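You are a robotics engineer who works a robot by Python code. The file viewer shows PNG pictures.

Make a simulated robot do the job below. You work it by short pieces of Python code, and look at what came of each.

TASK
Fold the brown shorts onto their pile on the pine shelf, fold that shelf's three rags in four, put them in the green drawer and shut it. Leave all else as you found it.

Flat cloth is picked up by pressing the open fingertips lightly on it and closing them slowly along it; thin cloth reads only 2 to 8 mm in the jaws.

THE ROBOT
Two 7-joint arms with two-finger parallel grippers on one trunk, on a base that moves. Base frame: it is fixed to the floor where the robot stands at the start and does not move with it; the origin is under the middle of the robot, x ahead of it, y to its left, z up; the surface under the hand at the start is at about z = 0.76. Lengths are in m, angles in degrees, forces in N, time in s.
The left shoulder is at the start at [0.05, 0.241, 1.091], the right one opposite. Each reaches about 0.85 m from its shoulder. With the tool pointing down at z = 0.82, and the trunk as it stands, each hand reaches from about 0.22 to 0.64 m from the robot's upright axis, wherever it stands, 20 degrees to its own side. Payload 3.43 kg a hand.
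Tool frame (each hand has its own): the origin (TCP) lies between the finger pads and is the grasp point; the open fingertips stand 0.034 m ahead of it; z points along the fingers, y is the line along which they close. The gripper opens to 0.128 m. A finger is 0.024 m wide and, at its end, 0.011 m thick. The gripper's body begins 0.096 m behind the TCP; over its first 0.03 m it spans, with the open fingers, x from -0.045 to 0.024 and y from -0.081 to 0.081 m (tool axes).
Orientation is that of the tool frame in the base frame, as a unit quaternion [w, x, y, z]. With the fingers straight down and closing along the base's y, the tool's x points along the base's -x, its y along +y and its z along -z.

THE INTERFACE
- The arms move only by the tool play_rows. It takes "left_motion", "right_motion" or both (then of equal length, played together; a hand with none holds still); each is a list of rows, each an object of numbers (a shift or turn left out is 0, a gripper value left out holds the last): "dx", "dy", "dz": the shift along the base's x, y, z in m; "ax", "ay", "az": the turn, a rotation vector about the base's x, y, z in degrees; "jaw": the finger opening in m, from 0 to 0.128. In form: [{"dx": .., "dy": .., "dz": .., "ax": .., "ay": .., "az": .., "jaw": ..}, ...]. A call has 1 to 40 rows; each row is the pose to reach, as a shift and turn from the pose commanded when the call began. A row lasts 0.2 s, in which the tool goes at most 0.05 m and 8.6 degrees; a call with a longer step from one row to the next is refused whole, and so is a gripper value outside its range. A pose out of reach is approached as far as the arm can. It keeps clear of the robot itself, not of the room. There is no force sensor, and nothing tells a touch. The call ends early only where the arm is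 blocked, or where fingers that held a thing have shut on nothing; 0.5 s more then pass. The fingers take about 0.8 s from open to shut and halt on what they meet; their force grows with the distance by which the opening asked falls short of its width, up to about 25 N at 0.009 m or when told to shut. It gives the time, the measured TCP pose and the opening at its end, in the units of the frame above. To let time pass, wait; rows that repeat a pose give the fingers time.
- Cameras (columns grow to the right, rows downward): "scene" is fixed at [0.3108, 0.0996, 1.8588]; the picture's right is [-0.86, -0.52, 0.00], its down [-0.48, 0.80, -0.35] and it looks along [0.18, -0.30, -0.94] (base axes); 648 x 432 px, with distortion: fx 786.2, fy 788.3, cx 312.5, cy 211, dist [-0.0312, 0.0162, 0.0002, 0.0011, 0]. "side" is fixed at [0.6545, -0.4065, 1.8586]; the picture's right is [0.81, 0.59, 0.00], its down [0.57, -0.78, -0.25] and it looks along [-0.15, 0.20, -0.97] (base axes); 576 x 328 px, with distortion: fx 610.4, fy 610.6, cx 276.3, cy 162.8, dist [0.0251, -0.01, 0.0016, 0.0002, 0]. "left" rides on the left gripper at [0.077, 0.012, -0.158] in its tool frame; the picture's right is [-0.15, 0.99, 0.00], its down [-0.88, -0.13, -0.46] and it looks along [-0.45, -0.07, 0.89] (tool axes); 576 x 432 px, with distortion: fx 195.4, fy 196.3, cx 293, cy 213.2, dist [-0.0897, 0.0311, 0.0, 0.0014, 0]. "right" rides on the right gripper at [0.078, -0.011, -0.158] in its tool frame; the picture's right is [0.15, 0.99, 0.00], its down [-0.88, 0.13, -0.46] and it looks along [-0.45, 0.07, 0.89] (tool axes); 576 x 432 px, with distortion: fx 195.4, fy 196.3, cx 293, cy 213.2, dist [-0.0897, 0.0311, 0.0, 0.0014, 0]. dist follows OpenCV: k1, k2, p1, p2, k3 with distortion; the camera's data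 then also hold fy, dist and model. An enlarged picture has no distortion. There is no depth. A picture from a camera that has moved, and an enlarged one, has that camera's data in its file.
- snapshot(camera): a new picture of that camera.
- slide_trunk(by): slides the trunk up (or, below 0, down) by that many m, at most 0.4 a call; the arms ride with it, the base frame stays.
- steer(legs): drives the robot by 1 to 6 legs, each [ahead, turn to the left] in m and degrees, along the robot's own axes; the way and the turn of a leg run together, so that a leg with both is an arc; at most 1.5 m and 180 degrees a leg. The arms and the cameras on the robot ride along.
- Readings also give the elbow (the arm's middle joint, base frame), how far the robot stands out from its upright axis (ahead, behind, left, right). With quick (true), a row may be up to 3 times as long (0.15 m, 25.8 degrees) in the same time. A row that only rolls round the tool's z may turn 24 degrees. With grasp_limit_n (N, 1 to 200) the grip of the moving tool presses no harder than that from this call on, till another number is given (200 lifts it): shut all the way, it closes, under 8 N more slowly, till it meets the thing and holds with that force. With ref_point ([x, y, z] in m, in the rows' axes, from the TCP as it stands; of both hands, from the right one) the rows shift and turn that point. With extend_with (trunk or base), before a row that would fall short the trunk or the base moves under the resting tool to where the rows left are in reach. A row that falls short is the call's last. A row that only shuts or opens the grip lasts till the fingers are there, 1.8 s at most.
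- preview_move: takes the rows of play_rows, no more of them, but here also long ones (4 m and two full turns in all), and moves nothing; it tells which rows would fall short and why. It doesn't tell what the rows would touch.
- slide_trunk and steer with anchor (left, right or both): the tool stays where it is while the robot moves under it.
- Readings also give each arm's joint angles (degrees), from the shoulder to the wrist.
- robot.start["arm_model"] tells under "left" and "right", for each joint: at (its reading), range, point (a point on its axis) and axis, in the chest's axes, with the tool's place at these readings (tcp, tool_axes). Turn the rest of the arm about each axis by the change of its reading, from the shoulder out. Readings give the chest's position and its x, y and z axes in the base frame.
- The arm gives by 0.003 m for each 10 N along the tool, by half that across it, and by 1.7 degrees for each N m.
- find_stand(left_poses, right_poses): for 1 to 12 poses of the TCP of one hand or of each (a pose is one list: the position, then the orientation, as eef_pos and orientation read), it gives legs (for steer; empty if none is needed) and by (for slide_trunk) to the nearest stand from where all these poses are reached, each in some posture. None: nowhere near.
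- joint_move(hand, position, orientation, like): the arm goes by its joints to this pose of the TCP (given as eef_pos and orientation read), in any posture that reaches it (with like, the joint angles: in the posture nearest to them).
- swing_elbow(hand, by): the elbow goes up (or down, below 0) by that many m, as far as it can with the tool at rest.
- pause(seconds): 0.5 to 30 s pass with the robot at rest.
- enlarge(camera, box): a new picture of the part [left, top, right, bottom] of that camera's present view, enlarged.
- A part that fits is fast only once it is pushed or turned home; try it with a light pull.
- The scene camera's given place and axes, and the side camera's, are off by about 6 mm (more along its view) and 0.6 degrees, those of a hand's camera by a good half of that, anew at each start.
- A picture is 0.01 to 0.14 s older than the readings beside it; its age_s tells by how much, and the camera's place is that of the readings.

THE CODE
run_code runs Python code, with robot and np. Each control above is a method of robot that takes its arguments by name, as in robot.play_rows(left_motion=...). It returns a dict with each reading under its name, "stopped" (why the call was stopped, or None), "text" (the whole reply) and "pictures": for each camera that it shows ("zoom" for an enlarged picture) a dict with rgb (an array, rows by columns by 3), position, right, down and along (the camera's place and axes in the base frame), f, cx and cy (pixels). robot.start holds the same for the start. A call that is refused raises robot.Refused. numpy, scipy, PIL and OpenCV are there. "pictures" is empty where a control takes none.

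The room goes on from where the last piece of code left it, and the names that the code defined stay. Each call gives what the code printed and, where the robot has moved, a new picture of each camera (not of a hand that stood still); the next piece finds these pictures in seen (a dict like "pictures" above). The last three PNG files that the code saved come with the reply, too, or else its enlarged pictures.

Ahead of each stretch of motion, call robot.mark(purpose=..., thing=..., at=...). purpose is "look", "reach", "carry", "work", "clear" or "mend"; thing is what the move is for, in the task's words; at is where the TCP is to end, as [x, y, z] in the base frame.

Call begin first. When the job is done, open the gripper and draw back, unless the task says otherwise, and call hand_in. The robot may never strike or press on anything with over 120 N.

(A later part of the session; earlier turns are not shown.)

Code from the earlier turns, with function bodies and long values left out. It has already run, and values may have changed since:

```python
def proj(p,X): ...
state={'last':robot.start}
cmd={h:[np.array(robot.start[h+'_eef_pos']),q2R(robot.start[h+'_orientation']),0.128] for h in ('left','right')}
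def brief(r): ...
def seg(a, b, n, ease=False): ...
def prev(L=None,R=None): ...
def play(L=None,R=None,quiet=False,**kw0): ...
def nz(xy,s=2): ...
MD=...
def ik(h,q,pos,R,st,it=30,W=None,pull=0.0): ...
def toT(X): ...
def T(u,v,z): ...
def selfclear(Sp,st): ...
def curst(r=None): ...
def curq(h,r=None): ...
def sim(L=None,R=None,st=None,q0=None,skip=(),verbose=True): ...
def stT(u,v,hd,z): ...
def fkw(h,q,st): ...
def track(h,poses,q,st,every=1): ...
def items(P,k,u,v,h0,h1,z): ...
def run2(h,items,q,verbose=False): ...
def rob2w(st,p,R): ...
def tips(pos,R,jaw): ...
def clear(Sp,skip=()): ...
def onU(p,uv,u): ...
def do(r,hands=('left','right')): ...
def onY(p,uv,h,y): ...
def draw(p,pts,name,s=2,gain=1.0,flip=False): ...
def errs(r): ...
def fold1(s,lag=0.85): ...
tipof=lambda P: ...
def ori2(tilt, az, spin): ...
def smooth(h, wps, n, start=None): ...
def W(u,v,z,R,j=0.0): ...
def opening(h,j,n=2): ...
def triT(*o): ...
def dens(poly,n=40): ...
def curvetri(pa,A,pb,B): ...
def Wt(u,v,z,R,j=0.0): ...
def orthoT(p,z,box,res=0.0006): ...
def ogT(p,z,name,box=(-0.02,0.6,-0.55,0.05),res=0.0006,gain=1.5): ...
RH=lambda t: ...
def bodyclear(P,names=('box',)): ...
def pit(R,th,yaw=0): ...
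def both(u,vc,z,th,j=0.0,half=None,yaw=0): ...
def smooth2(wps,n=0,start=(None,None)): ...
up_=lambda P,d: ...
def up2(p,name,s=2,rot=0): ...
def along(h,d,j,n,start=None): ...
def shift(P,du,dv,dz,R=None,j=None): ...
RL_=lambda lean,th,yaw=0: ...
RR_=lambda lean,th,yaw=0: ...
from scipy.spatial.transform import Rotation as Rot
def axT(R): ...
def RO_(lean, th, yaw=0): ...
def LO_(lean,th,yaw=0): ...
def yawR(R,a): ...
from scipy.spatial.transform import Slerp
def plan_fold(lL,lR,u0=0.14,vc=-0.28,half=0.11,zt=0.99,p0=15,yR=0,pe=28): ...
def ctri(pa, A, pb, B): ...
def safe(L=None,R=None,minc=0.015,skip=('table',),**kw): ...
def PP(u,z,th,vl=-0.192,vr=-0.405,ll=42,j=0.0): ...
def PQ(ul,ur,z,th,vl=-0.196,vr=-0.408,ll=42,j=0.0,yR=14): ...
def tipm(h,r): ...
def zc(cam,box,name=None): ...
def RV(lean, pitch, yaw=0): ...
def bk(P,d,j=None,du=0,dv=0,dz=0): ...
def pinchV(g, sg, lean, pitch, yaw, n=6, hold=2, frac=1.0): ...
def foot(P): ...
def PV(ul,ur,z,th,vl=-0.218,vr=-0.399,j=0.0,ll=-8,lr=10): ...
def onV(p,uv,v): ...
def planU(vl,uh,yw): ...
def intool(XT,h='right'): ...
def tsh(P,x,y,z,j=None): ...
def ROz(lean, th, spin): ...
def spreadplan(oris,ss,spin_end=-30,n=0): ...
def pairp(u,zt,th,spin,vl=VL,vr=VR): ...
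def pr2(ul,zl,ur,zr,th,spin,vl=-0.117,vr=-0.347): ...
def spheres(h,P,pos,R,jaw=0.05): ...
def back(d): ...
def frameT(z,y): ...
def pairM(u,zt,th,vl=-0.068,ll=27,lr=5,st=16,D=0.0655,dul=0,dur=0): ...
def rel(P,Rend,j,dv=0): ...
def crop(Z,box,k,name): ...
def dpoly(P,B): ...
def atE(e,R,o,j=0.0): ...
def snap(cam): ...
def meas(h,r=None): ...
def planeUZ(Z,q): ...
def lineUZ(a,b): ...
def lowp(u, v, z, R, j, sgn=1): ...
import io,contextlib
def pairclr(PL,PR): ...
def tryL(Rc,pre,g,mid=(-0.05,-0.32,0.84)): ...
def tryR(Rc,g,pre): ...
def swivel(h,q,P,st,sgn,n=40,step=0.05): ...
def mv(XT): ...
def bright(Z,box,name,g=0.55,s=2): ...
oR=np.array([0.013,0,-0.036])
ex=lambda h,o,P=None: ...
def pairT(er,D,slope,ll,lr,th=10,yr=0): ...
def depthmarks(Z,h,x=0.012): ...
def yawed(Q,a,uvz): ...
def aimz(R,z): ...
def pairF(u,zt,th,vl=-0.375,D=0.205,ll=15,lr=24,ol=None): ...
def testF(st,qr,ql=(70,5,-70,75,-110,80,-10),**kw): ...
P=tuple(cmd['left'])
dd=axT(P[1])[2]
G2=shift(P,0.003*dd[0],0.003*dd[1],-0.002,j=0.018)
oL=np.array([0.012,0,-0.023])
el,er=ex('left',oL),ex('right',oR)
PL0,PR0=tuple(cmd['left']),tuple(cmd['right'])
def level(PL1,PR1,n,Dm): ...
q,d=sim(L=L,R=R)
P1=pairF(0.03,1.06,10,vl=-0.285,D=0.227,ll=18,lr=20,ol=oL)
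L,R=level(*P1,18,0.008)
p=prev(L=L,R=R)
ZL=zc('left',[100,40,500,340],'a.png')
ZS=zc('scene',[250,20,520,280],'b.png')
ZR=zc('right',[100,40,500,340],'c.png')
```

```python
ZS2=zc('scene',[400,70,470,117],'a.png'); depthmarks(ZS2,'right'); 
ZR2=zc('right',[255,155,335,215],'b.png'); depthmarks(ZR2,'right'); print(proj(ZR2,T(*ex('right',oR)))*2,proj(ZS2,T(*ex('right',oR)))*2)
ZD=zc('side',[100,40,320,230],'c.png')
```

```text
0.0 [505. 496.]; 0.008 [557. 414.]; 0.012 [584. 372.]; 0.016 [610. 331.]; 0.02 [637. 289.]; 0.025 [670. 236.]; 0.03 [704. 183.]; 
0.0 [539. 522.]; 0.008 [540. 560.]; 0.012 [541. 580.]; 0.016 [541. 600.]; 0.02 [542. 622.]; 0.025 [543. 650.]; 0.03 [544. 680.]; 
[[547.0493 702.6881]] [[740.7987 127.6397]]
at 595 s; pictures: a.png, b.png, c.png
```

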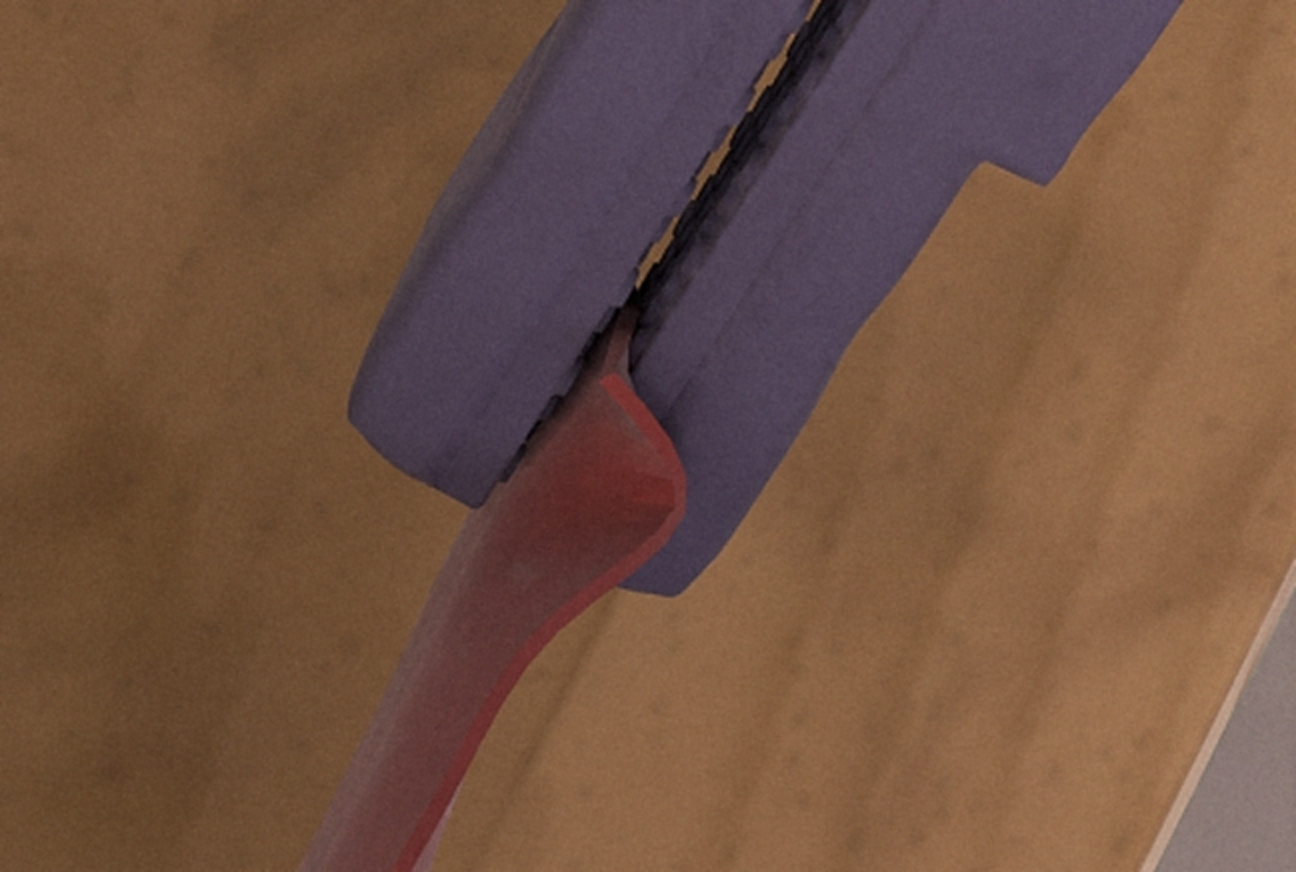

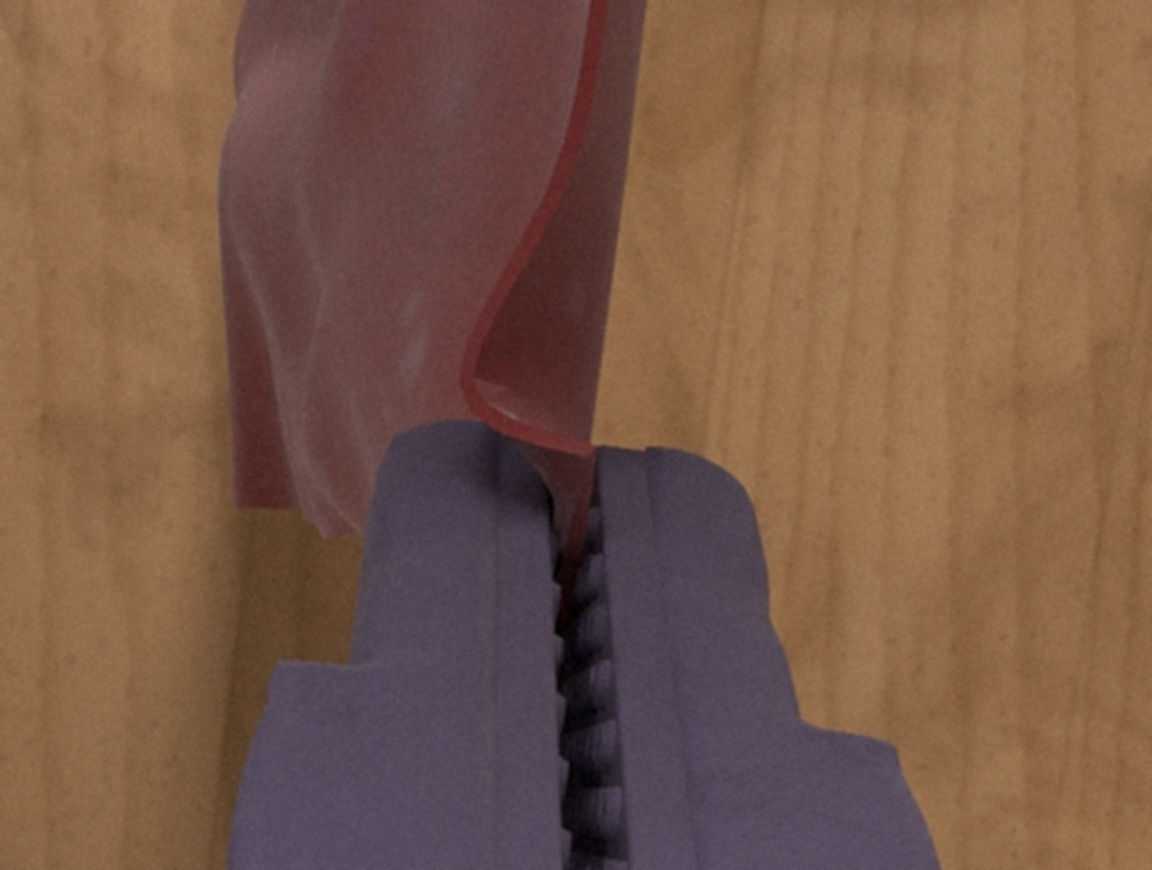

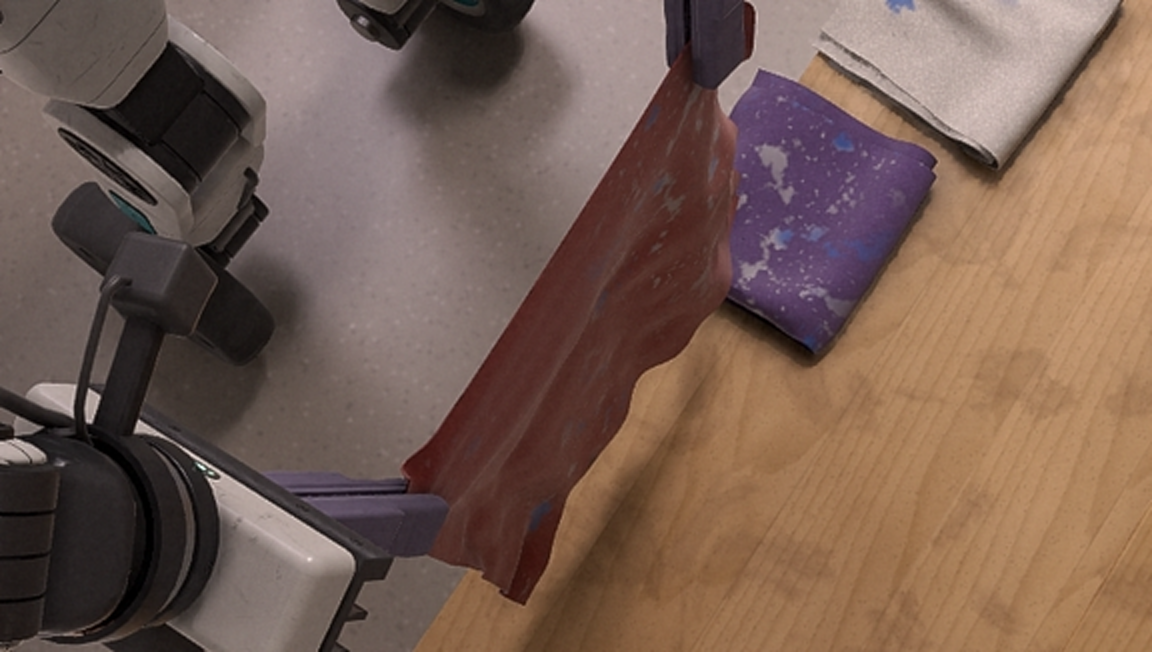

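```python
for nm,a,b in [('A',(605,378),(595,450)),('apex',(683,490),(465,385))]:
    X,e=triT((ZS2,nz(a)),(ZR2,nz(b))); print(nm,X,e,intool(X))
print('A side',triT((ZD,nz((402,468))),(ZR2,nz((595,450)))))
print('D',triT((ZD,nz((525,603))),(ZR2,nz((238,505)))))
print('top edge'); _=ctri(ZD,[(435,438),(480,370),(550,262),(620,155),(680,62)],ZR,[(535,405),(560,370),(572,300),(585,200),(600,100),(612,0)])
ZL=zc('left',[250,130,350,205],'a.png')
print('tips',toT(tipof(cmd['left'])),toT(tipof(cmd['right'])))
```

```text
A [ 0.0317 -0.4958  1.0539] [0.0007 0.0007] [ 0.0261  0.0006 -0.0245]
apex [ 0.0241 -0.4929  1.0499] [0.0002 0.0002] [ 0.0279 -0.0076 -0.0211]
A side (array([ 0.0292, -0.497 ,  1.0663]), array([0.0005, 0.0005]))
D (array([ 0.043 , -0.4999,  0.7963]), array([0.0014, 0.0014]))
top edge
(435, 438) [ 0.028 -0.479  1.048] 0.0
(480, 370) [ 0.028 -0.446  1.052] 0.0001
(550, 262) [ 0.028 -0.394  1.056] 0.0
(620, 155) [ 0.027 -0.342  1.036] 0.0089
(680, 62) [ 0.027 -0.296  1.   ] 0.0261
tips [ 0.0344 -0.2807  1.0348] [ 0.0366 -0.5119  1.0223]
at 595 s; pictures: a.png
```

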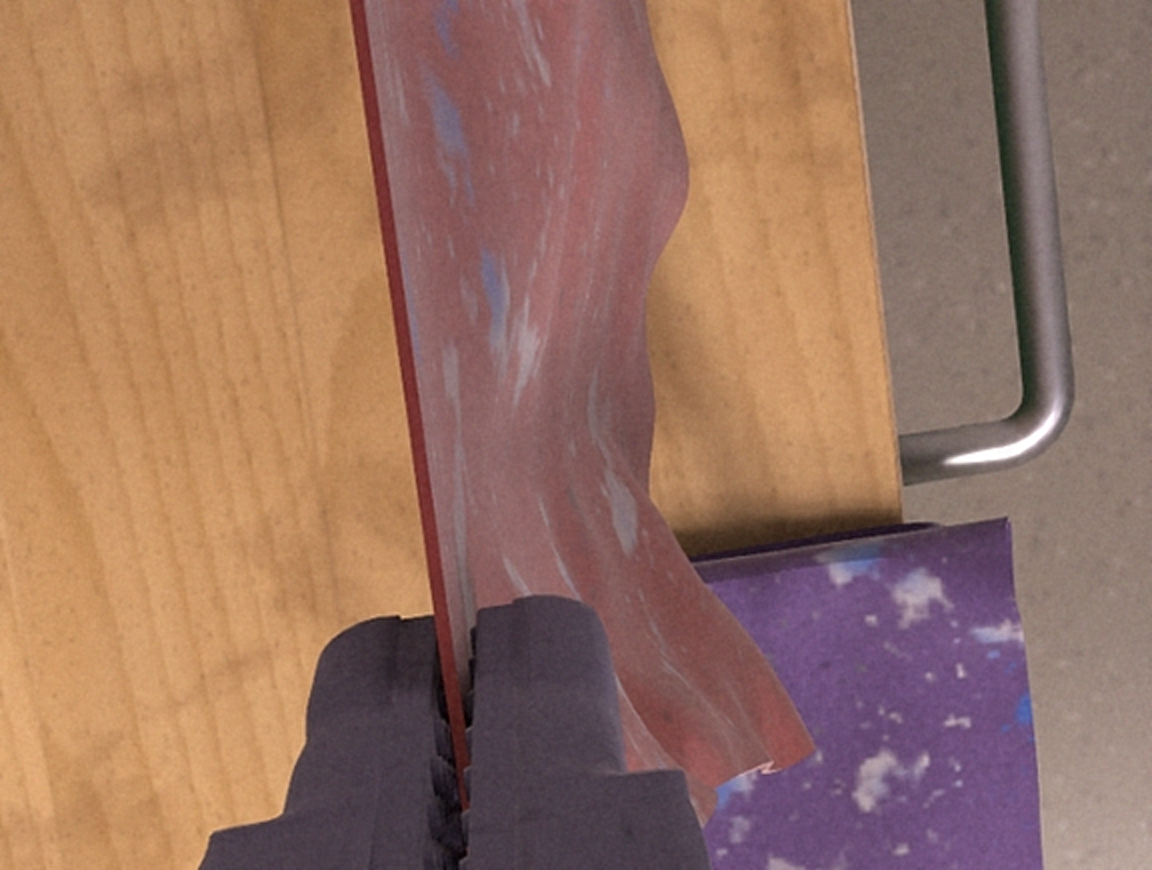

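```python
oR=np.array([0.012,0,-0.023])
def pairF(u,zt,th,vl=-0.352,D=0.216,ll=17,lr=22,dul=0,dur=0,dzl=0,dzr=0):
    return (atE((u+dul,vl,zt+dzl),RL_(ll,th),oL),atE((u+dur,vl-D,zt+dzr),RR_(lr,th),oR))
sw=swivel('right',curq('right'),cmd['right'],curst(),-1,n=40,step=0.05)
for o in sw[::5]: print(o)
qr=np.radians(min(sw,key=lambda o:abs(o[1][2]-1.11))[0])
c0=toT(np.array([-0.1284,-0.0858,0]))
for du in (0,0.025,0.05):
    st=stT(c0[0]+du,c0[1]-0.002,1.7,1.2323)
    s0=(shift(tuple(cmd['left']),du,0,0),shift(tuple(cmd['right']),du,0,0))
    wp=[pairF(-0.045,1.04,11)]+[pairF(*k) for k in [(-0.04,0.98,10),(-0.005,0.973,11),(0.04,0.966,13),(0.095,0.943,15),(0.133,0.905,18),(0.160,0.864,20),(0.125,0.862,22),(0.07,0.854,25),(0.028,0.828,29),(-0.005,0.80,31)]]
    L,R=smooth2(wp,start=s0)
    q,d=sim(L=L,R=R,st=st,q0={'left':curq('left'),'right':qr})
```

```text
(array([ 85.,  59., -76.,  84., -78.,  83., -70.]), array([-0.29 , -0.694,  1.223]), 0.033, 0.29)
(array([ 78.,  58., -65.,  84., -83.,  87., -69.]), array([-0.287, -0.69 ,  1.204]), 0.037, 0.287)
(array([ 71.,  55., -55.,  84., -88.,  92., -69.]), array([-0.283, -0.685,  1.183]), 0.042, 0.283)
(array([ 65.,  52., -44.,  84., -93.,  97., -69.]), array([-0.278, -0.676,  1.162]), 0.051, 0.276)
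(array([ 60.,  48., -34.,  84., -99., 102., -70.]), array([-0.271, -0.663,  1.14 ]), 0.064, 0.265)
(array([  56.,   44.,  -25.,   84., -106.,  108.,  -71.]), array([-0.263, -0.647,  1.119]), 0.08, 0.252)
(array([  53.,   38.,  -17.,   84., -113.,  113.,  -73.]), array([-0.253, -0.626,  1.1  ]), 0.101, 0.237)
(array([  53.,   37.,  -16.,   84., -114.,  114.,  -73.]), array([-0.252, -0.624,  1.099]), 0.103, 0.235)
{'l.step': (-23.863, 16), 'l.err': (-0.015, 12), 'l.lim': (1.891, 17), 'l.purple': (0.024, 18), 'r.step': (-28.526, 13), 'r.lim': (4.562, 0), 'r.wallR': (0.037, 2)} n 19
  q {'left': array([  94.,  -20., -145.,   78., -130.,   33.,   46.]), 'right': array([   7.,   45.,   -7.,   85., -108.,   60., -105.])}
{'l.step': (-21.566, 16), 'l.lim': (2.116, 19), 'l.purple': (0.024, 19), 'r.lim': (4.387, 0), 'r.wallR': (0.028, 3)} n 20
  q {'left': array([  94.,  -21., -144.,   83., -134.,   36.,   51.]), 'right': array([   0.,   46.,   -3.,   90., -108.,   59., -104.])}
{'l.step': (-20.972, 16), 'l.lim': (1.767, 20), 'l.purple': (0.024, 20), 'r.lim': (4.271, 0), 'r.wallR': (0.022, 3)} n 21
  q {'left': array([  94.,  -21., -143.,   87., -136.,   40.,   55.]), 'right': array([  -7.,   47.,    1.,   95., -107.,   59., -104.])}
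at 595 s; pictures: none, as the robot has not moved
```

```python
swl=swivel('left',curq('left'),cmd['left'],curst(),-1,n=60,step=0.05)
for o in swl[::8]: print(o)
for zel in (1.39,1.30,1.22):
  ql=np.radians(min(swl,key=lambda o:abs(o[1][2]-zel))[0])
  for ll in (20,25):
    wp=[pairF(-0.045,1.04,11,ll=ll-2)]+[pairF(*k,ll=ll) for k in [(-0.04,0.98,11),(-0.005,0.973,12),(0.04,0.966,14),(0.095,0.943,17),(0.133,0.905,20),(0.160,0.864,22),(0.125,0.862,23),(0.07,0.854,26),(0.028,0.828,29),(-0.005,0.80,31)]]
    L,R=smooth2(wp)
    print(zel,ll); q,d=sim(L=L,R=R,q0={'left':ql,'right':qr})
```

```text
(array([ 123.,    3., -127.,   80.,  -47.,   47.,  -33.]), array([-0.166,  0.038,  1.391]), 0.476, 0.147)
(array([ 116.,    7., -116.,   80.,  -61.,   54.,  -26.]), array([-0.149,  0.06 ,  1.358]), 0.476, 0.167)
(array([ 107.,   10., -103.,   80.,  -75.,   63.,  -22.]), array([-0.135,  0.075,  1.317]), 0.476, 0.182)
(array([ 97.,  12., -90.,  80., -87.,  73., -20.]), array([-0.126,  0.08 ,  1.27 ]), 0.476, 0.192)
(array([ 87.,  10., -76.,  80., -98.,  83., -21.]), array([-0.123,  0.074,  1.222]), 0.476, 0.192)
(array([  78.,    7.,  -62.,   80., -110.,   92.,  -23.]), array([-0.127,  0.056,  1.177]), 0.476, 0.181)
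(array([  70.,    1.,  -50.,   80., -123.,  102.,  -28.]), array([-0.138,  0.029,  1.137]), 0.476, 0.161)
(array([  63.,   -6.,  -38.,   80., -136.,  109.,  -34.]), array([-0.154, -0.005,  1.107]), 0.476, 0.136)
1.39 20
{'l.step': (-38.518, 12), 'l.err': (-0.003, 12), 'l.lim': (2.195, 12), 'l.purple': (0.025, 18), 'r.step': (-21.595, 13), 'r.lim': (4.565, 0), 'r.wallR': (0.038, 2)} n 19
  q {'left': array([  74.,   -2., -116.,   79., -144.,   48.,   19.]), 'right': array([   7.,   45.,   -7.,   85., -108.,   60., -105.])}
1.39 25
{'l.step': (-33.856, 15), 'l.lim': (2.445, 15), 'l.purple': (0.026, 18), 'r.step': (-21.595, 13), 'r.lim': (4.565, 0), 'r.wallR': (0.038, 2)} n 19
  q {'left': array([  86.,   -8., -135.,   80., -147.,   33.,   43.]), 'right': array([   7.,   45.,   -7.,   85., -108.,   60., -105.])}
1.3 20
{'l.step': (-20.658, 13), 'l.err': (-0.005, 12), 'l.lim': (4.173, 12), 'l.purple': (0.025, 18), 'r.step': (-21.595, 13), 'r.lim': (4.565, 0), 'r.wallR': (0.038, 2)} n 19
  q {'left': array([  70.,   -0., -111.,   79., -146.,   50.,   14.]), 'right': array([   7.,   45.,   -7.,   85., -108.,   60., -105.])}
1.3 25
{'l.step': (-24.862, 13), 'l.lim': (5.356, 12), 'l.purple': (0.026, 18), 'r.step': (-21.595, 13), 'r.lim': (4.565, 0), 'r.wallR': (0.038, 2)} n 19
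  q {'left': array([  76.,   -1., -121.,   80., -147.,   40.,   25.]), 'right': array([   7.,   45.,   -7.,   85., -108.,   60., -105.])}
1.22 20
{'l.step': (-20.512, 13), 'l.err': (-0.005, 12), 'l.lim': (4.245, 12), 'l.purple': (0.025, 18), 'r.step': (-21.595, 13), 'r.lim': (4.565, 0), 'r.wallR': (0.038, 2)} n 19
  q {'left': array([  70.,   -0., -111.,   79., -146.,   50.,   14.]), 'right': array([   7.,   45.,   -7.,   85., -108.,   60., -105.])}
1.22 25
{'l.step': (-24.862, 13), 'l.lim': (5.242, 12), 'l.purple': (0.026, 18), 'r.step': (-21.595, 13), 'r.lim': (4.565, 0), 'r.wallR': (0.038, 2)} n 19
  q {'left': array([  59.,    5.,  -98.,   80., -152.,   49.,    3.]), 'right': array([   7.,   45.,   -7.,   85., -108.,   60., -105.])}
at 595 s; pictures: none, as the robot has not moved
```

```python
def chain(st,ql,qr,vl=-0.36,ll=20,yawc=-48,pc=52,verbose=True):
    out={}
    wp=[pairF(-0.045,1.04,11,ll=ll,vl=vl)]+[pairF(*k,ll=ll,vl=vl) for k in [(-0.04,0.98,11),(-0.005,0.973,12),(0.04,0.966,13),(0.095,0.943,15),(0.133,0.905,18),(0.160,0.864,20),(0.125,0.862,22),(0.07,0.854,26),(0.028,0.828,29),(-0.005,0.80,31)]]
    L,R=smooth2(wp[1:],start=wp[0])
    with contextlib.redirect_stdout(io.StringIO()):
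        q,_=sim(L=[wp[0][0]]*3,R=[wp[0][1]]*3,st=st,q0={'left':ql,'right':qr})
        q,d=sim(L=L,R=R,st=st,q0=q)
    f=lambda d,ks:{k:float(d[k][0]) for k in ks if k in d}
    print(' F1',f(d,('l.err','l.lim','l.step','r.err','r.lim','r.wallR','l.self')),np.degrees(q['left']).round(0))
    Rc=LO_(0,pc,yawc); vc=vl+0.004
    a=shift(wp[-1][0],-0.04,0,0.04,j=0.03)
    # turn CCW
    rv=(Rc*a[1].inv()).as_rotvec(); print('  turn',np.degrees(np.linalg.norm(rv)).round(0),'ccw' if rv[2]>0 else 'cw',end=' ')
    c1=lowp(-0.05,vc+0.03,0.75,Rc,0.10); c2=lowp(-0.012,vc,0.713,Rc,0.10); c3=lowp(-0.0105,vc,0.763,Rc,0.0)
    Lc=smooth('left',[a,c1,c2],0,start=wp[-1][0])+seg(c2,c3,6)
    with contextlib.redirect_stdout(io.StringIO()):
        q2,d=sim(L=Lc,st=st,q0=q)
    print('clamp',f(d,('l.err','l.lim','l.step','l.self','l.purple','l.handle')),np.degrees(q2['left']).round(0))
    return q2
qlow=np.radians(min(swl,key=lambda o:abs(o[1][2]-1.27))[0])
for du,hd in ((0,1.7),(0.03,1.7),(0.02,-4),(0.03,-8)):
    st=stT(c0[0]+du,c0[1]-0.002,hd,1.2323); print(du,hd)
    chain(st,qlow,qr)
```

```text
0 1.7
 F1 {'l.err': -0.01, 'l.lim': 5.75, 'l.step': -22.908, 'r.err': -0.0, 'r.lim': 11.939, 'r.wallR': 0.037, 'l.self': 0.128} [  70.   -1. -111.   78. -145.   50.   14.]
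  turn 142.0 ccw clamp {'l.err': -0.096, 'l.lim': 2.29, 'l.step': -14.906, 'l.self': 0.027, 'l.purple': -0.003, 'l.handle': 0.004} [  19.    5.  -48.   81. -162.   38.   90.]
0.03 1.7
 F1 {'l.err': -0.0, 'l.lim': 11.073, 'l.step': -20.393, 'r.err': -0.0, 'r.lim': 12.775, 'r.wallR': 0.028, 'l.self': 0.139} [  74.   -3. -117.   83. -146.   52.   24.]
  turn 142.0 ccw clamp {'l.err': -0.093, 'l.lim': 2.203, 'l.step': -31.589, 'l.self': 0.035, 'l.purple': -0.003, 'l.handle': 0.004} [  14.    7.  -47.   87. -162.   39.   88.]
0.02 -4
 F1 {'l.err': -0.0, 'l.lim': 15.432, 'l.step': -18.118, 'r.err': -0.0, 'r.lim': 10.005, 'r.wallR': 0.041, 'l.self': 0.159} [  73.    4. -116.   87. -149.   54.   26.]
  turn 142.0 ccw clamp {'l.err': -0.103, 'l.lim': 2.283, 'l.step': -14.992, 'l.self': 0.069, 'l.purple': -0.003, 'l.handle': 0.004} [  14.   13.  -45.   91. -162.   40.   93.]
0.03 -8
 F1 {'l.err': -0.0, 'l.lim': 12.53, 'l.step': -16.12, 'r.err': -0.005, 'r.lim': 5.51, 'r.wallR': 0.046, 'l.self': 0.166} [  73.    8. -115.   92. -151.   58.   30.]
  turn 142.0 ccw clamp {'l.err': -0.097, 'l.lim': 2.543, 'l.step': -26.276, 'l.self': 0.092, 'l.purple': -0.003, 'l.handle': 0.004} [  15.   22.  -47.   97. -161.   40.  102.]
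at 595 s; pictures: none, as the robot has not moved
```

```python
rng_=np.random.default_rng(0)
def sols(h,P,st,N=40):
    out=[]
    rg=MD[h]['rng']
    for i in range(N):
        q=rg[:,0]+(rg[:,1]-rg[:,0])*rng_.uniform(0.1,0.9,7)
        for _ in range(2): q,e,Pw=ik(h,q,P[0],P[1],st)
        if e<0.001:
            S=spheres(h,Pw,P[0],P[1],P[2]); lim=np.degrees(np.minimum(q-rg[:,0],rg[:,1]-q).min())
            out.append((np.degrees(q).round(0),round(lim),round(selfclear(S,st),3),toT(Pw[3]).round(2)))
    return out
for du,hd in ((0.02,-4),):
  st=stT(c0[0]+du,c0[1]-0.002,hd,1.2323)
  for yawc,pc in ((-48,52),(-60,52),(-70,52),(-55,42)):
    P=lowp(-0.012,-0.356,0.713,LO_(0,pc,yawc),0.10)
    s=sols('left',P,st,60); s=[x for x in s if x[2]>0.01]
    s.sort(key=lambda x:(np.sign(x[0][5]),x[3][2]))
    print(du,hd,yawc,pc,len(s))
    for x in s[::max(1,len(s)//7)]: print('    ',x)
```

```text
0.02 -4 -48 52 0
0.02 -4 -60 52 16
     (array([ 21.,   8., -53.,  82.,  24., -36., -93.]), 31, 0.054, array([-0.27,  0.05,  0.95]))
     (array([ 21.,   9., -54.,  82.,  23., -36., -92.]), 32, 0.057, array([-0.26,  0.05,  0.95]))
     (array([ 30.,  13., -68.,  82.,  21., -32., -75.]), 36, 0.093, array([-0.22,  0.07,  0.97]))
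     (array([ 35.,  15., -75.,  82.,  19., -30., -65.]), 38, 0.109, array([-0.2 ,  0.08,  0.99]))
     (array([ 43.,  16., -87.,  82.,  14., -28., -49.]), 39, 0.131, array([-0.17,  0.08,  1.01]))
     (array([  60.,   14., -111.,   82.,   -1.,  -26.,  -11.]), 36, 0.162, array([-0.12,  0.06,  1.07]))
     (array([  64.,   12., -116.,   82.,   -5.,  -26.,   -2.]), 31, 0.166, array([-0.11,  0.05,  1.09]))
     (array([  76.,    3., -136.,   82.,  -17.,  -29.,   31.]), 11, 0.167, array([-0.09,  0.  ,  1.14]))
0.02 -4 -70 52 14
     (array([ 38.,  16., -76.,  78.,  44., -26., -92.]), 39, 0.124, array([-0.19,  0.08,  1.  ]))
     (array([ 53.,  17., -97.,  78.,  31., -17., -61.]), 40, 0.157, array([-0.14,  0.08,  1.05]))
     (array([  63.,   14., -113.,   78.,    6.,  -13.,  -21.]), 34, 0.17, array([-0.12,  0.06,  1.09]))
     (array([  65.,   13., -117.,   78.,   -2.,  -13.,  -10.]), 30, 0.172, array([-0.11,  0.06,  1.1 ]))
     (array([  70.,   10., -125.,   78.,  -20.,  -14.,   16.]), 22, 0.173, array([-0.1 ,  0.04,  1.12]))
     (array([  76.,    5., -135.,   78.,  -34.,  -18.,   41.]), 12, 0.172, array([-0.09,  0.01,  1.14]))
     (array([  35.,   15.,  -71.,   78., -136.,   28.,   83.]), 28, 0.114, array([-0.2 ,  0.08,  0.99]))
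0.02 -4 -55 42 5
     (array([ 47.,  10., -86.,  79.,  24., -42., -52.]), 33, 0.123, array([-0.16,  0.05,  1.02]))
     (array([ 50.,  10., -91.,  79.,  24., -40., -48.]), 33, 0.131, array([-0.15,  0.04,  1.03]))
     (array([  66.,    7., -113.,   79.,   24.,  -33.,  -22.]), 30, 0.158, array([-0.11,  0.02,  1.1 ]))
     (array([  70.,    5., -120.,   79.,   22.,  -32.,  -14.]), 27, 0.161, array([-0.1 ,  0.01,  1.12]))
     (array([  36.,    8.,  -71.,   79., -159.,   46.,  113.]), 5, 0.088, array([-0.2 ,  0.04,  0.99]))
at 595 s; pictures: none, as the robot has not moved
```

```python
def best_normal(P,st,q0=(35,15,-71,78,-136,28,83)):
    q=np.radians(q0)
    for _ in range(3): q,e,Pw=ik('left',q,P[0],P[1],st)
    if e>0.002: return None
    o=swivel('left',q,P,st,-1,n=30,step=0.06)+swivel('left',q,P,st,1,n=20,step=0.06)
    o=[x for x in o if x[3]>0.04]
    if not o: return None
    b=max(o,key=lambda x:x[0][4]); return b[0],b[1],b[3]
for du,hd in ((0,1.7),(0.02,-5),(0.0,-12),(-0.05,-12)):
  st=stT(c0[0]+du,c0[1]-0.002,hd,1.2323)
  for yawc in (-60,-66,-72):
    print(du,hd,yawc,best_normal(lowp(-0.012,-0.378,0.713,LO_(0,52,yawc),0.10),st),best_normal(lowp(-0.0105,-0.378,0.763,LO_(0,52,yawc),0.0),st))
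pd=snap('side'); ZP=zc('side',[235,50,335,150],'a.png')
```

```text
0 1.7 -60 (array([  32.,    1.,  -65.,   68., -150.,   31.,   89.]), array([-0.262,  0.029,  0.974]), 0.05) (array([  28.,    6.,  -62.,   78., -151.,   35.,   89.]), array([-0.278,  0.058,  0.963]), 0.06)
0 1.7 -66 (array([  37.,    3.,  -71.,   65., -134.,   28.,   79.]), array([-0.24 ,  0.037,  0.989]), 0.073) (array([  35.,    9.,  -69.,   75., -137.,   31.,   82.]), array([-0.248,  0.071,  0.984]), 0.089)
0 1.7 -72 (array([  56.,    4., -101.,   62., -108.,   12.,   81.]), array([-0.177,  0.039,  1.057]), 0.129) (array([  52.,   11.,  -92.,   71., -117.,   19.,   82.]), array([-0.191,  0.079,  1.04 ]), 0.138)
0.02 -5 -60 (array([  21.,    5.,  -53.,   79., -159.,   36.,   88.]), array([-0.264,  0.032,  0.947]), 0.041) (array([  15.,    8.,  -48.,   88., -159.,   40.,   85.]), array([-0.288,  0.054,  0.938]), 0.042)
0.02 -5 -66 (array([  30.,   10.,  -64.,   77., -147.,   31.,   89.]), array([-0.22 ,  0.053,  0.97 ]), 0.084) (array([  23.,   13.,  -56.,   86., -147.,   37.,   82.]), array([-0.25 ,  0.074,  0.955]), 0.079)
0.02 -5 -72 (array([  36.,   12.,  -70.,   75., -133.,   28.,   79.]), array([-0.196,  0.059,  0.987]), 0.104) (array([  34.,   18.,  -69.,   83., -134.,   30.,   81.]), array([-0.202,  0.091,  0.987]), 0.123)
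0.0 -12 -60 (array([  17.,    9.,  -44.,   82., -159.,   37.,   86.]), array([-0.268,  0.03 ,  0.942]), 0.056) None
0.0 -12 -66 (array([  21.,   12.,  -48.,   81., -147.,   36.,   79.]), array([-0.245,  0.041,  0.952]), 0.078) (array([  16.,   15.,  -43.,   89., -147.,   39.,   76.]), array([-0.265,  0.065,  0.945]), 0.083)
0.0 -12 -72 (array([  33.,   19.,  -64.,   78., -134.,   29.,   80.]), array([-0.193,  0.06 ,  0.985]), 0.125) (array([  30.,   25.,  -63.,   86., -135.,   30.,   82.]), array([-0.198,  0.093,  0.987]), 0.141)
-0.05 -12 -60 (array([  29.,   12.,  -53.,   73., -149.,   31.,   89.]), array([-0.262,  0.03 ,  0.97 ]), 0.091) (array([  23.,   15.,  -48.,   82., -150.,   36.,   87.]), array([-0.282,  0.056,  0.959]), 0.097)
-0.05 -12 -66 (array([  36.,   16.,  -63.,   70., -135.,   27.,   83.]), array([-0.23 ,  0.042,  0.994]), 0.122) (array([  34.,   22.,  -62.,   79., -137.,   29.,   86.]), array([-0.237,  0.075,  0.992]), 0.141)
-0.05 -12 -72 (array([  49.,   19.,  -83.,   67., -113.,   17.,   77.]), array([-0.187,  0.045,  1.038]), 0.158) (array([  40.,   24.,  -69.,   75., -119.,   25.,   73.]), array([-0.213,  0.078,  1.014]), 0.159)
at 595 s; pictures: a.png
```

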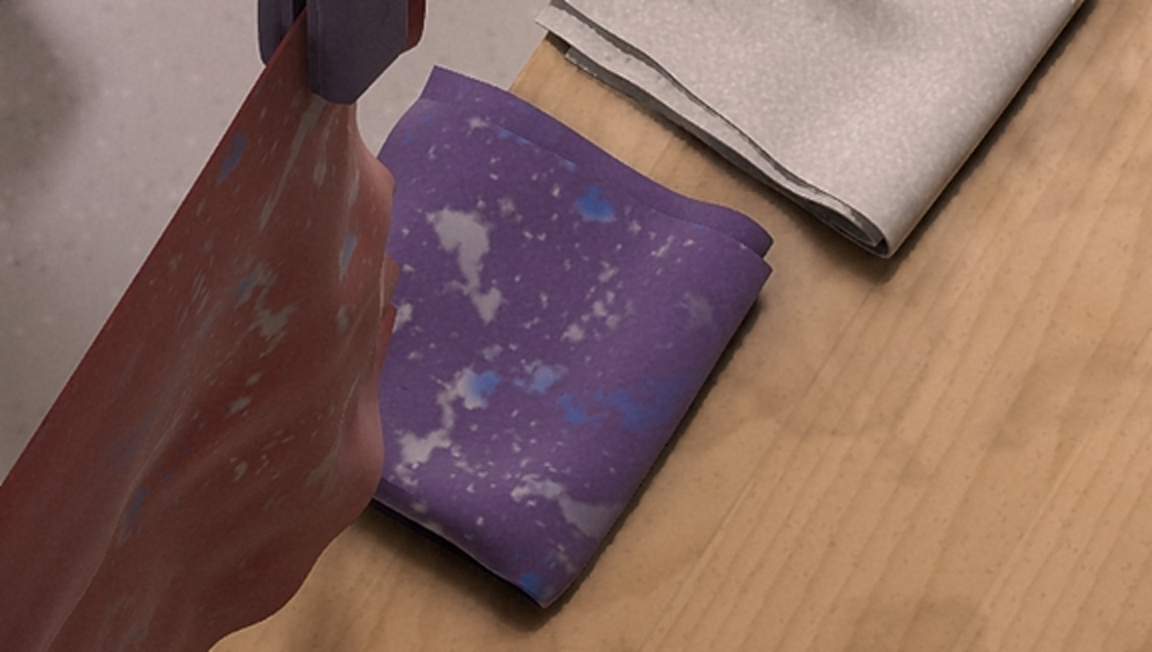

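```python
for du,hd in ((0.04,1.7),(0.03,-3),(0.035,-5)):
    st=stT(c0[0]+du,c0[1]-0.002,hd,1.2323); print(du,hd)
    chain(st,qlow,qr,vl=-0.375,ll=21,yawc=-70)
```

```text
0.04 1.7
 F1 {'l.err': -0.0, 'l.lim': 10.096, 'l.step': -20.144, 'r.err': -0.0, 'r.lim': 13.13, 'r.wallR': 0.022, 'l.self': 0.137} [  73.   -5. -118.   82. -147.   52.   26.]
  turn 127.0 ccw clamp {'l.err': -0.0, 'l.lim': 17.235, 'l.step': -13.686, 'l.self': 0.098, 'l.purple': -0.002, 'l.handle': 0.004} [  38.   14.  -79.   82. -138.   28.   89.]
0.03 -3
 F1 {'l.err': -0.0, 'l.lim': 15.426, 'l.step': -18.62, 'r.err': -0.0, 'r.lim': 10.463, 'r.wallR': 0.033, 'l.self': 0.152} [  73.    0. -116.   85. -149.   53.   27.]
  turn 127.0 ccw clamp {'l.err': -0.0, 'l.lim': 15.872, 'l.step': -13.265, 'l.self': 0.113, 'l.purple': -0.002, 'l.handle': 0.004} [  37.   19.  -76.   85. -141.   28.   93.]
0.035 -5
 F1 {'l.err': -0.0, 'l.lim': 13.952, 'l.step': -17.413, 'r.err': -0.0, 'r.lim': 9.763, 'r.wallR': 0.036, 'l.self': 0.161} [  73.    3. -116.   88. -150.   55.   29.]
  turn 127.0 ccw clamp {'l.err': -0.0, 'l.lim': 13.134, 'l.step': -12.85, 'l.self': 0.115, 'l.purple': -0.002, 'l.handle': 0.004} [  36.   21.  -75.   88. -145.   28.   97.]
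at 595 s; pictures: none, as the robot has not moved
```

```python
robot.mark(purpose='mend',thing='red rag',at=pairF(-0.045,1.04,11,vl=-0.375,ll=20)[0][0].tolist())
r=robot.swing_elbow(hand='right',by=-0.115); state['last']=r; brief(r)
r=robot.swing_elbow(hand='left',by=-0.125); state['last']=r; brief(r)
do(robot.steer(legs=[[0.032,-5.5]]))
cmd['left'][2]=0.0; cmd['right'][2]=0.0
print(ex('left',oL),ex('right',oR),toT(np.array([*curst()[:2],0])),curst())
```

```text
t 597.2 stopped None base [-0.1286, -0.0897, 1.7] chest [-0.1281, -0.0857, 1.2323] out [0.59, 0.28, 0.3, 0.51]
  left [0.3975, -0.1315, 1.0694] z_t [ 0.19 -0.3  -0.94] gap 0.0021 elbow [0.179, 0.16, 1.396] q [124.2, 2.2, -128.6, 80.2, -44.4, 46.1, -33.4]
  right [0.4202, -0.3787, 1.0561] z_t [ 0.14  0.37 -0.92] gap 0.0018 elbow [0.138, -0.522, 1.115] q [55.7, 41.9, -23.0, 83.4, -106.7, 108.8, -71.6]
t 598.7 stopped None base [-0.1286, -0.0897, 1.7] chest [-0.1283, -0.0858, 1.2323] out [0.59, 0.28, 0.34, 0.51]
  left [0.3968, -0.1317, 1.0694] z_t [ 0.18 -0.3  -0.94] gap 0.0021 elbow [0.219, 0.207, 1.272] q [97.4, 11.6, -89.6, 80.2, -86.5, 72.8, -19.6]
  right [0.4201, -0.3788, 1.0563] z_t [ 0.14  0.36 -0.92] gap 0.0018 elbow [0.138, -0.522, 1.115] q [55.8, 41.9, -23.1, 83.4, -106.8, 108.8, -71.5]
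t 599.9 stopped None base [-0.0966, -0.0873, -4.1] chest [-0.0962, -0.0873, 1.2323] out [0.59, 0.28, 0.34, 0.51]
  left [0.4226, -0.1835, 1.069] z_t [ 0.16 -0.31 -0.94] gap 0.0021 elbow [0.277, 0.171, 1.272] q [97.3, 11.5, -89.6, 80.1, -86.6, 72.8, -19.6]
  right [0.4216, -0.432, 1.0554] z_t [ 0.17  0.35 -0.92] gap 0.0018 elbow [0.127, -0.546, 1.115] q [55.7, 42.0, -23.1, 83.3, -106.7, 108.7, -71.7]
[ 0.048  -0.3409  1.0624] [ 0.031  -0.5588  1.0494] [-0.4618 -0.1912  0.    ] (-0.0962, -0.0873, -4.1, 1.2323)
at 600 s; pictures: scene, right, left, side
```

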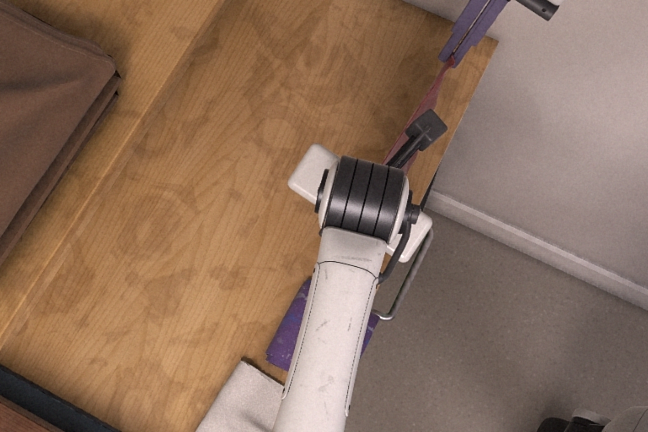

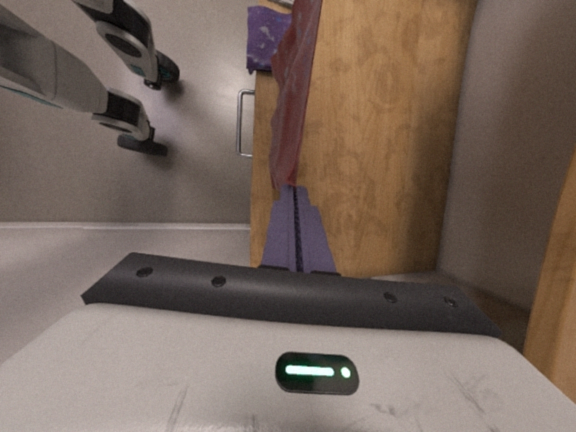

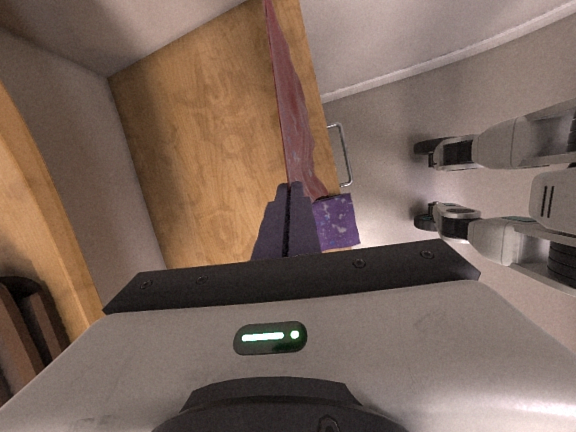

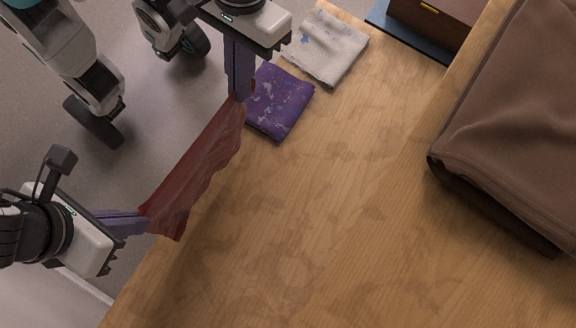

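```python
pF=lambda *k,**kw: pairF(*k,**{**dict(vl=-0.375,D=0.215,ll=20,lr=22),**kw})
wp=[pF(-0.02,1.05,11,vl=-0.368),pF(-0.047,1.025,11),pF(-0.04,0.98,11),pF(-0.005,0.973,12),pF(0.04,0.966,13),pF(0.095,0.943,15),pF(0.133,0.905,18)]
La,Ra=smooth2(wp[:3],8)
Lb,Rb=smooth2(wp[3:],12,start=wp[2])
L,R=La+[La[-1]]+Lb,Ra+[Ra[-1]]+Rb
safe(L=L,R=R,minc=0.02)
p=prev(L=L,R=R); assert 'every row is in reach' in p['text']
robot.mark(purpose='mend',thing='red rag',at=wp[-1][0][0].tolist())
play(L=L,R=R)
ZL=zc('left',[190,20,450,215],'a.png'); ZR=zc('right',[130,20,390,215],'b.png'); ZD=zc('side',[130,100,370,300],'c.png')
```

```text
{'r.lim': (4.951, 2), 'r.wallR': (0.026, 4)} n 21
  q {'left': array([  82.,    1., -100.,   57., -100.,   52.,  -23.]), 'right': array([  59.,   29.,  -28.,   42., -116.,   84., -107.])}
every row is in reach
t 607.2 stopped None base [-0.0965, -0.0872, -4.1] chest [-0.0963, -0.0868, 1.2323] out [0.69, 0.28, 0.29, 0.47]
  left [0.508, -0.2104, 0.9116] z_t [ 0.31 -0.32 -0.9 ] gap 0.0021 elbow [0.275, 0.112, 1.185] q [81.8, 0.6, -98.8, 56.7, -100.3, 52.7, -24.6]
  right [0.5254, -0.455, 0.9102] z_t [ 0.26  0.4  -0.88] gap 0.0018 elbow [0.167, -0.504, 1.116] q [61.0, 32.6, -39.4, 43.2, -105.6, 80.0, -105.2]
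at 607 s; pictures: scene, right, left, side, a.png, b.png, c.png
```

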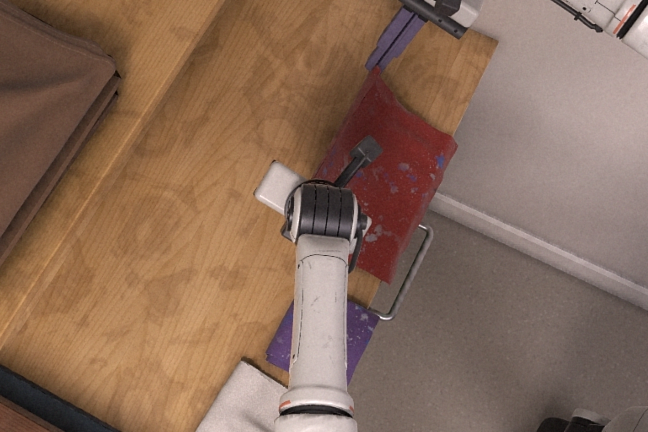

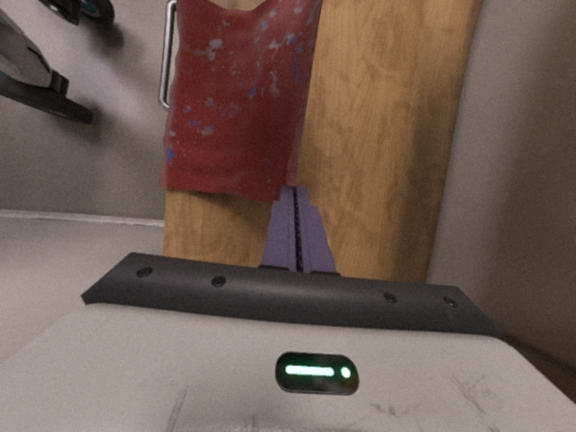

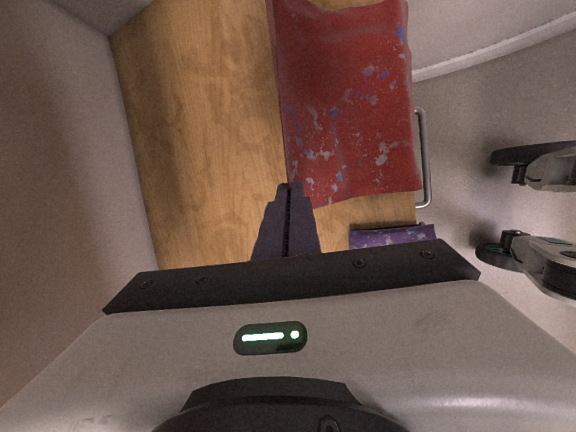

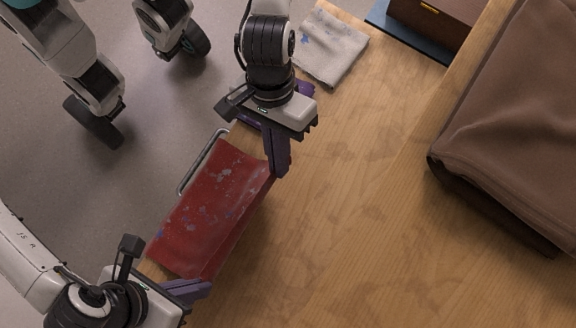

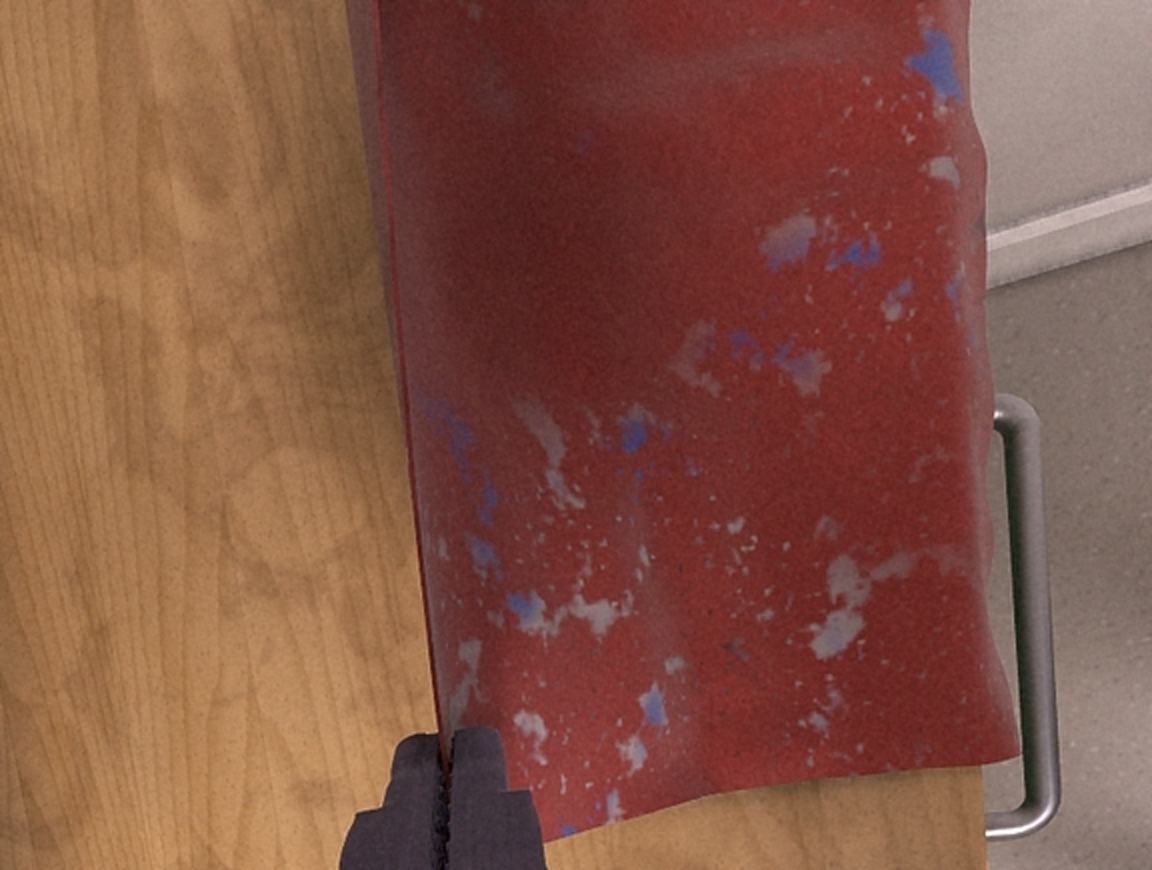

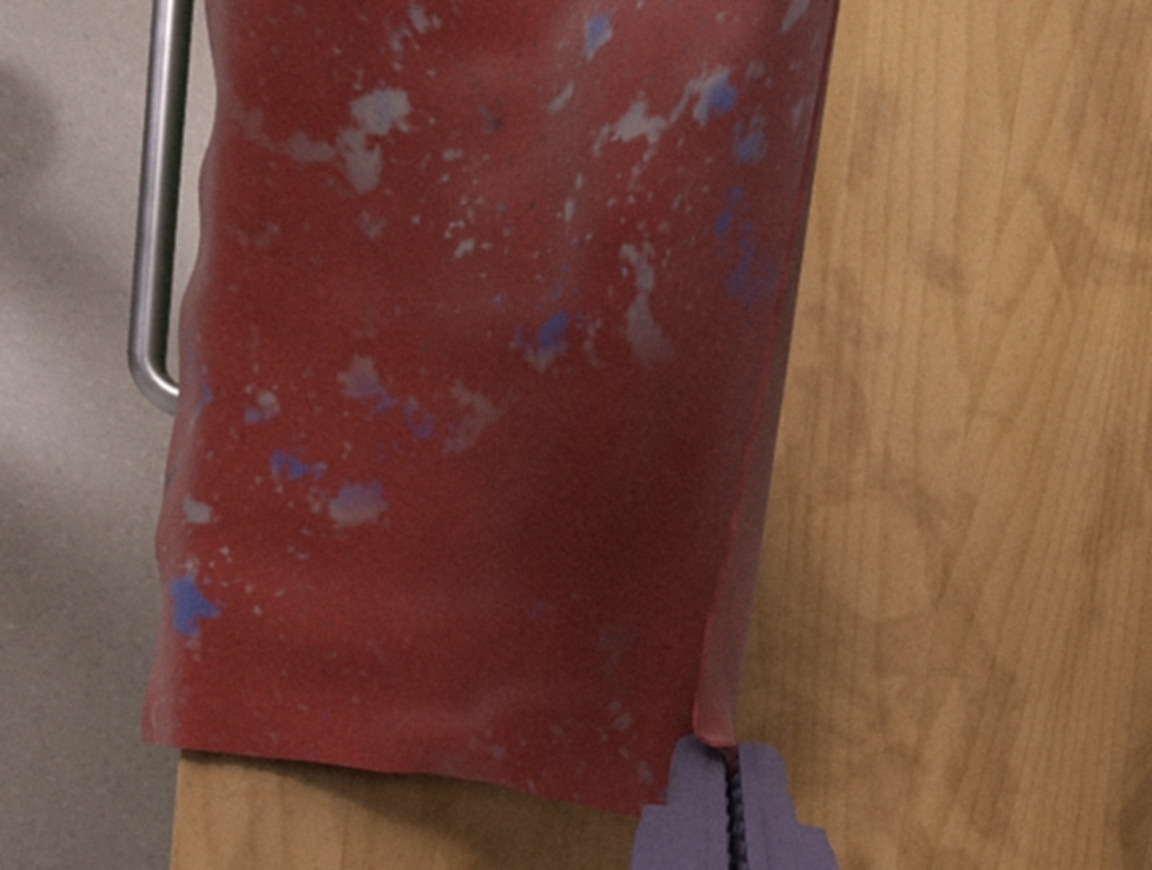

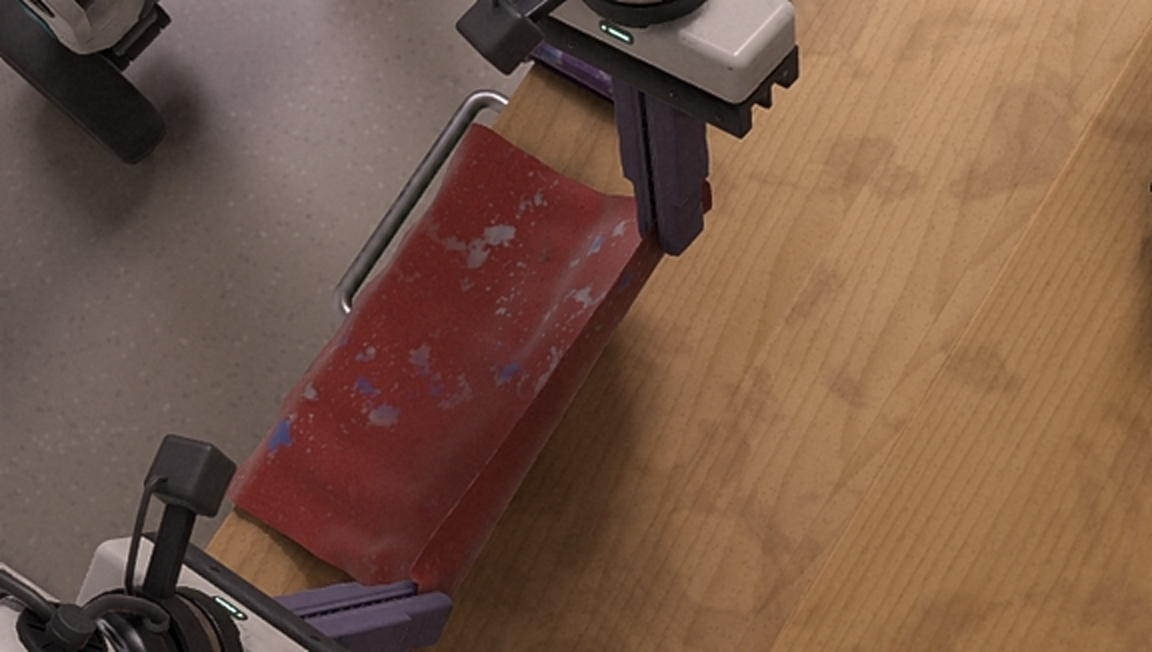

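```python
ZS=zc('scene',[350,225,440,300],'a.png'); ZS3=zc('scene',[405,110,495,185],'b.png'); ZL2=zc('left',[375,150,455,210],'c.png')
```

```text
at 607 s; pictures: a.png, b.png, c.png
```

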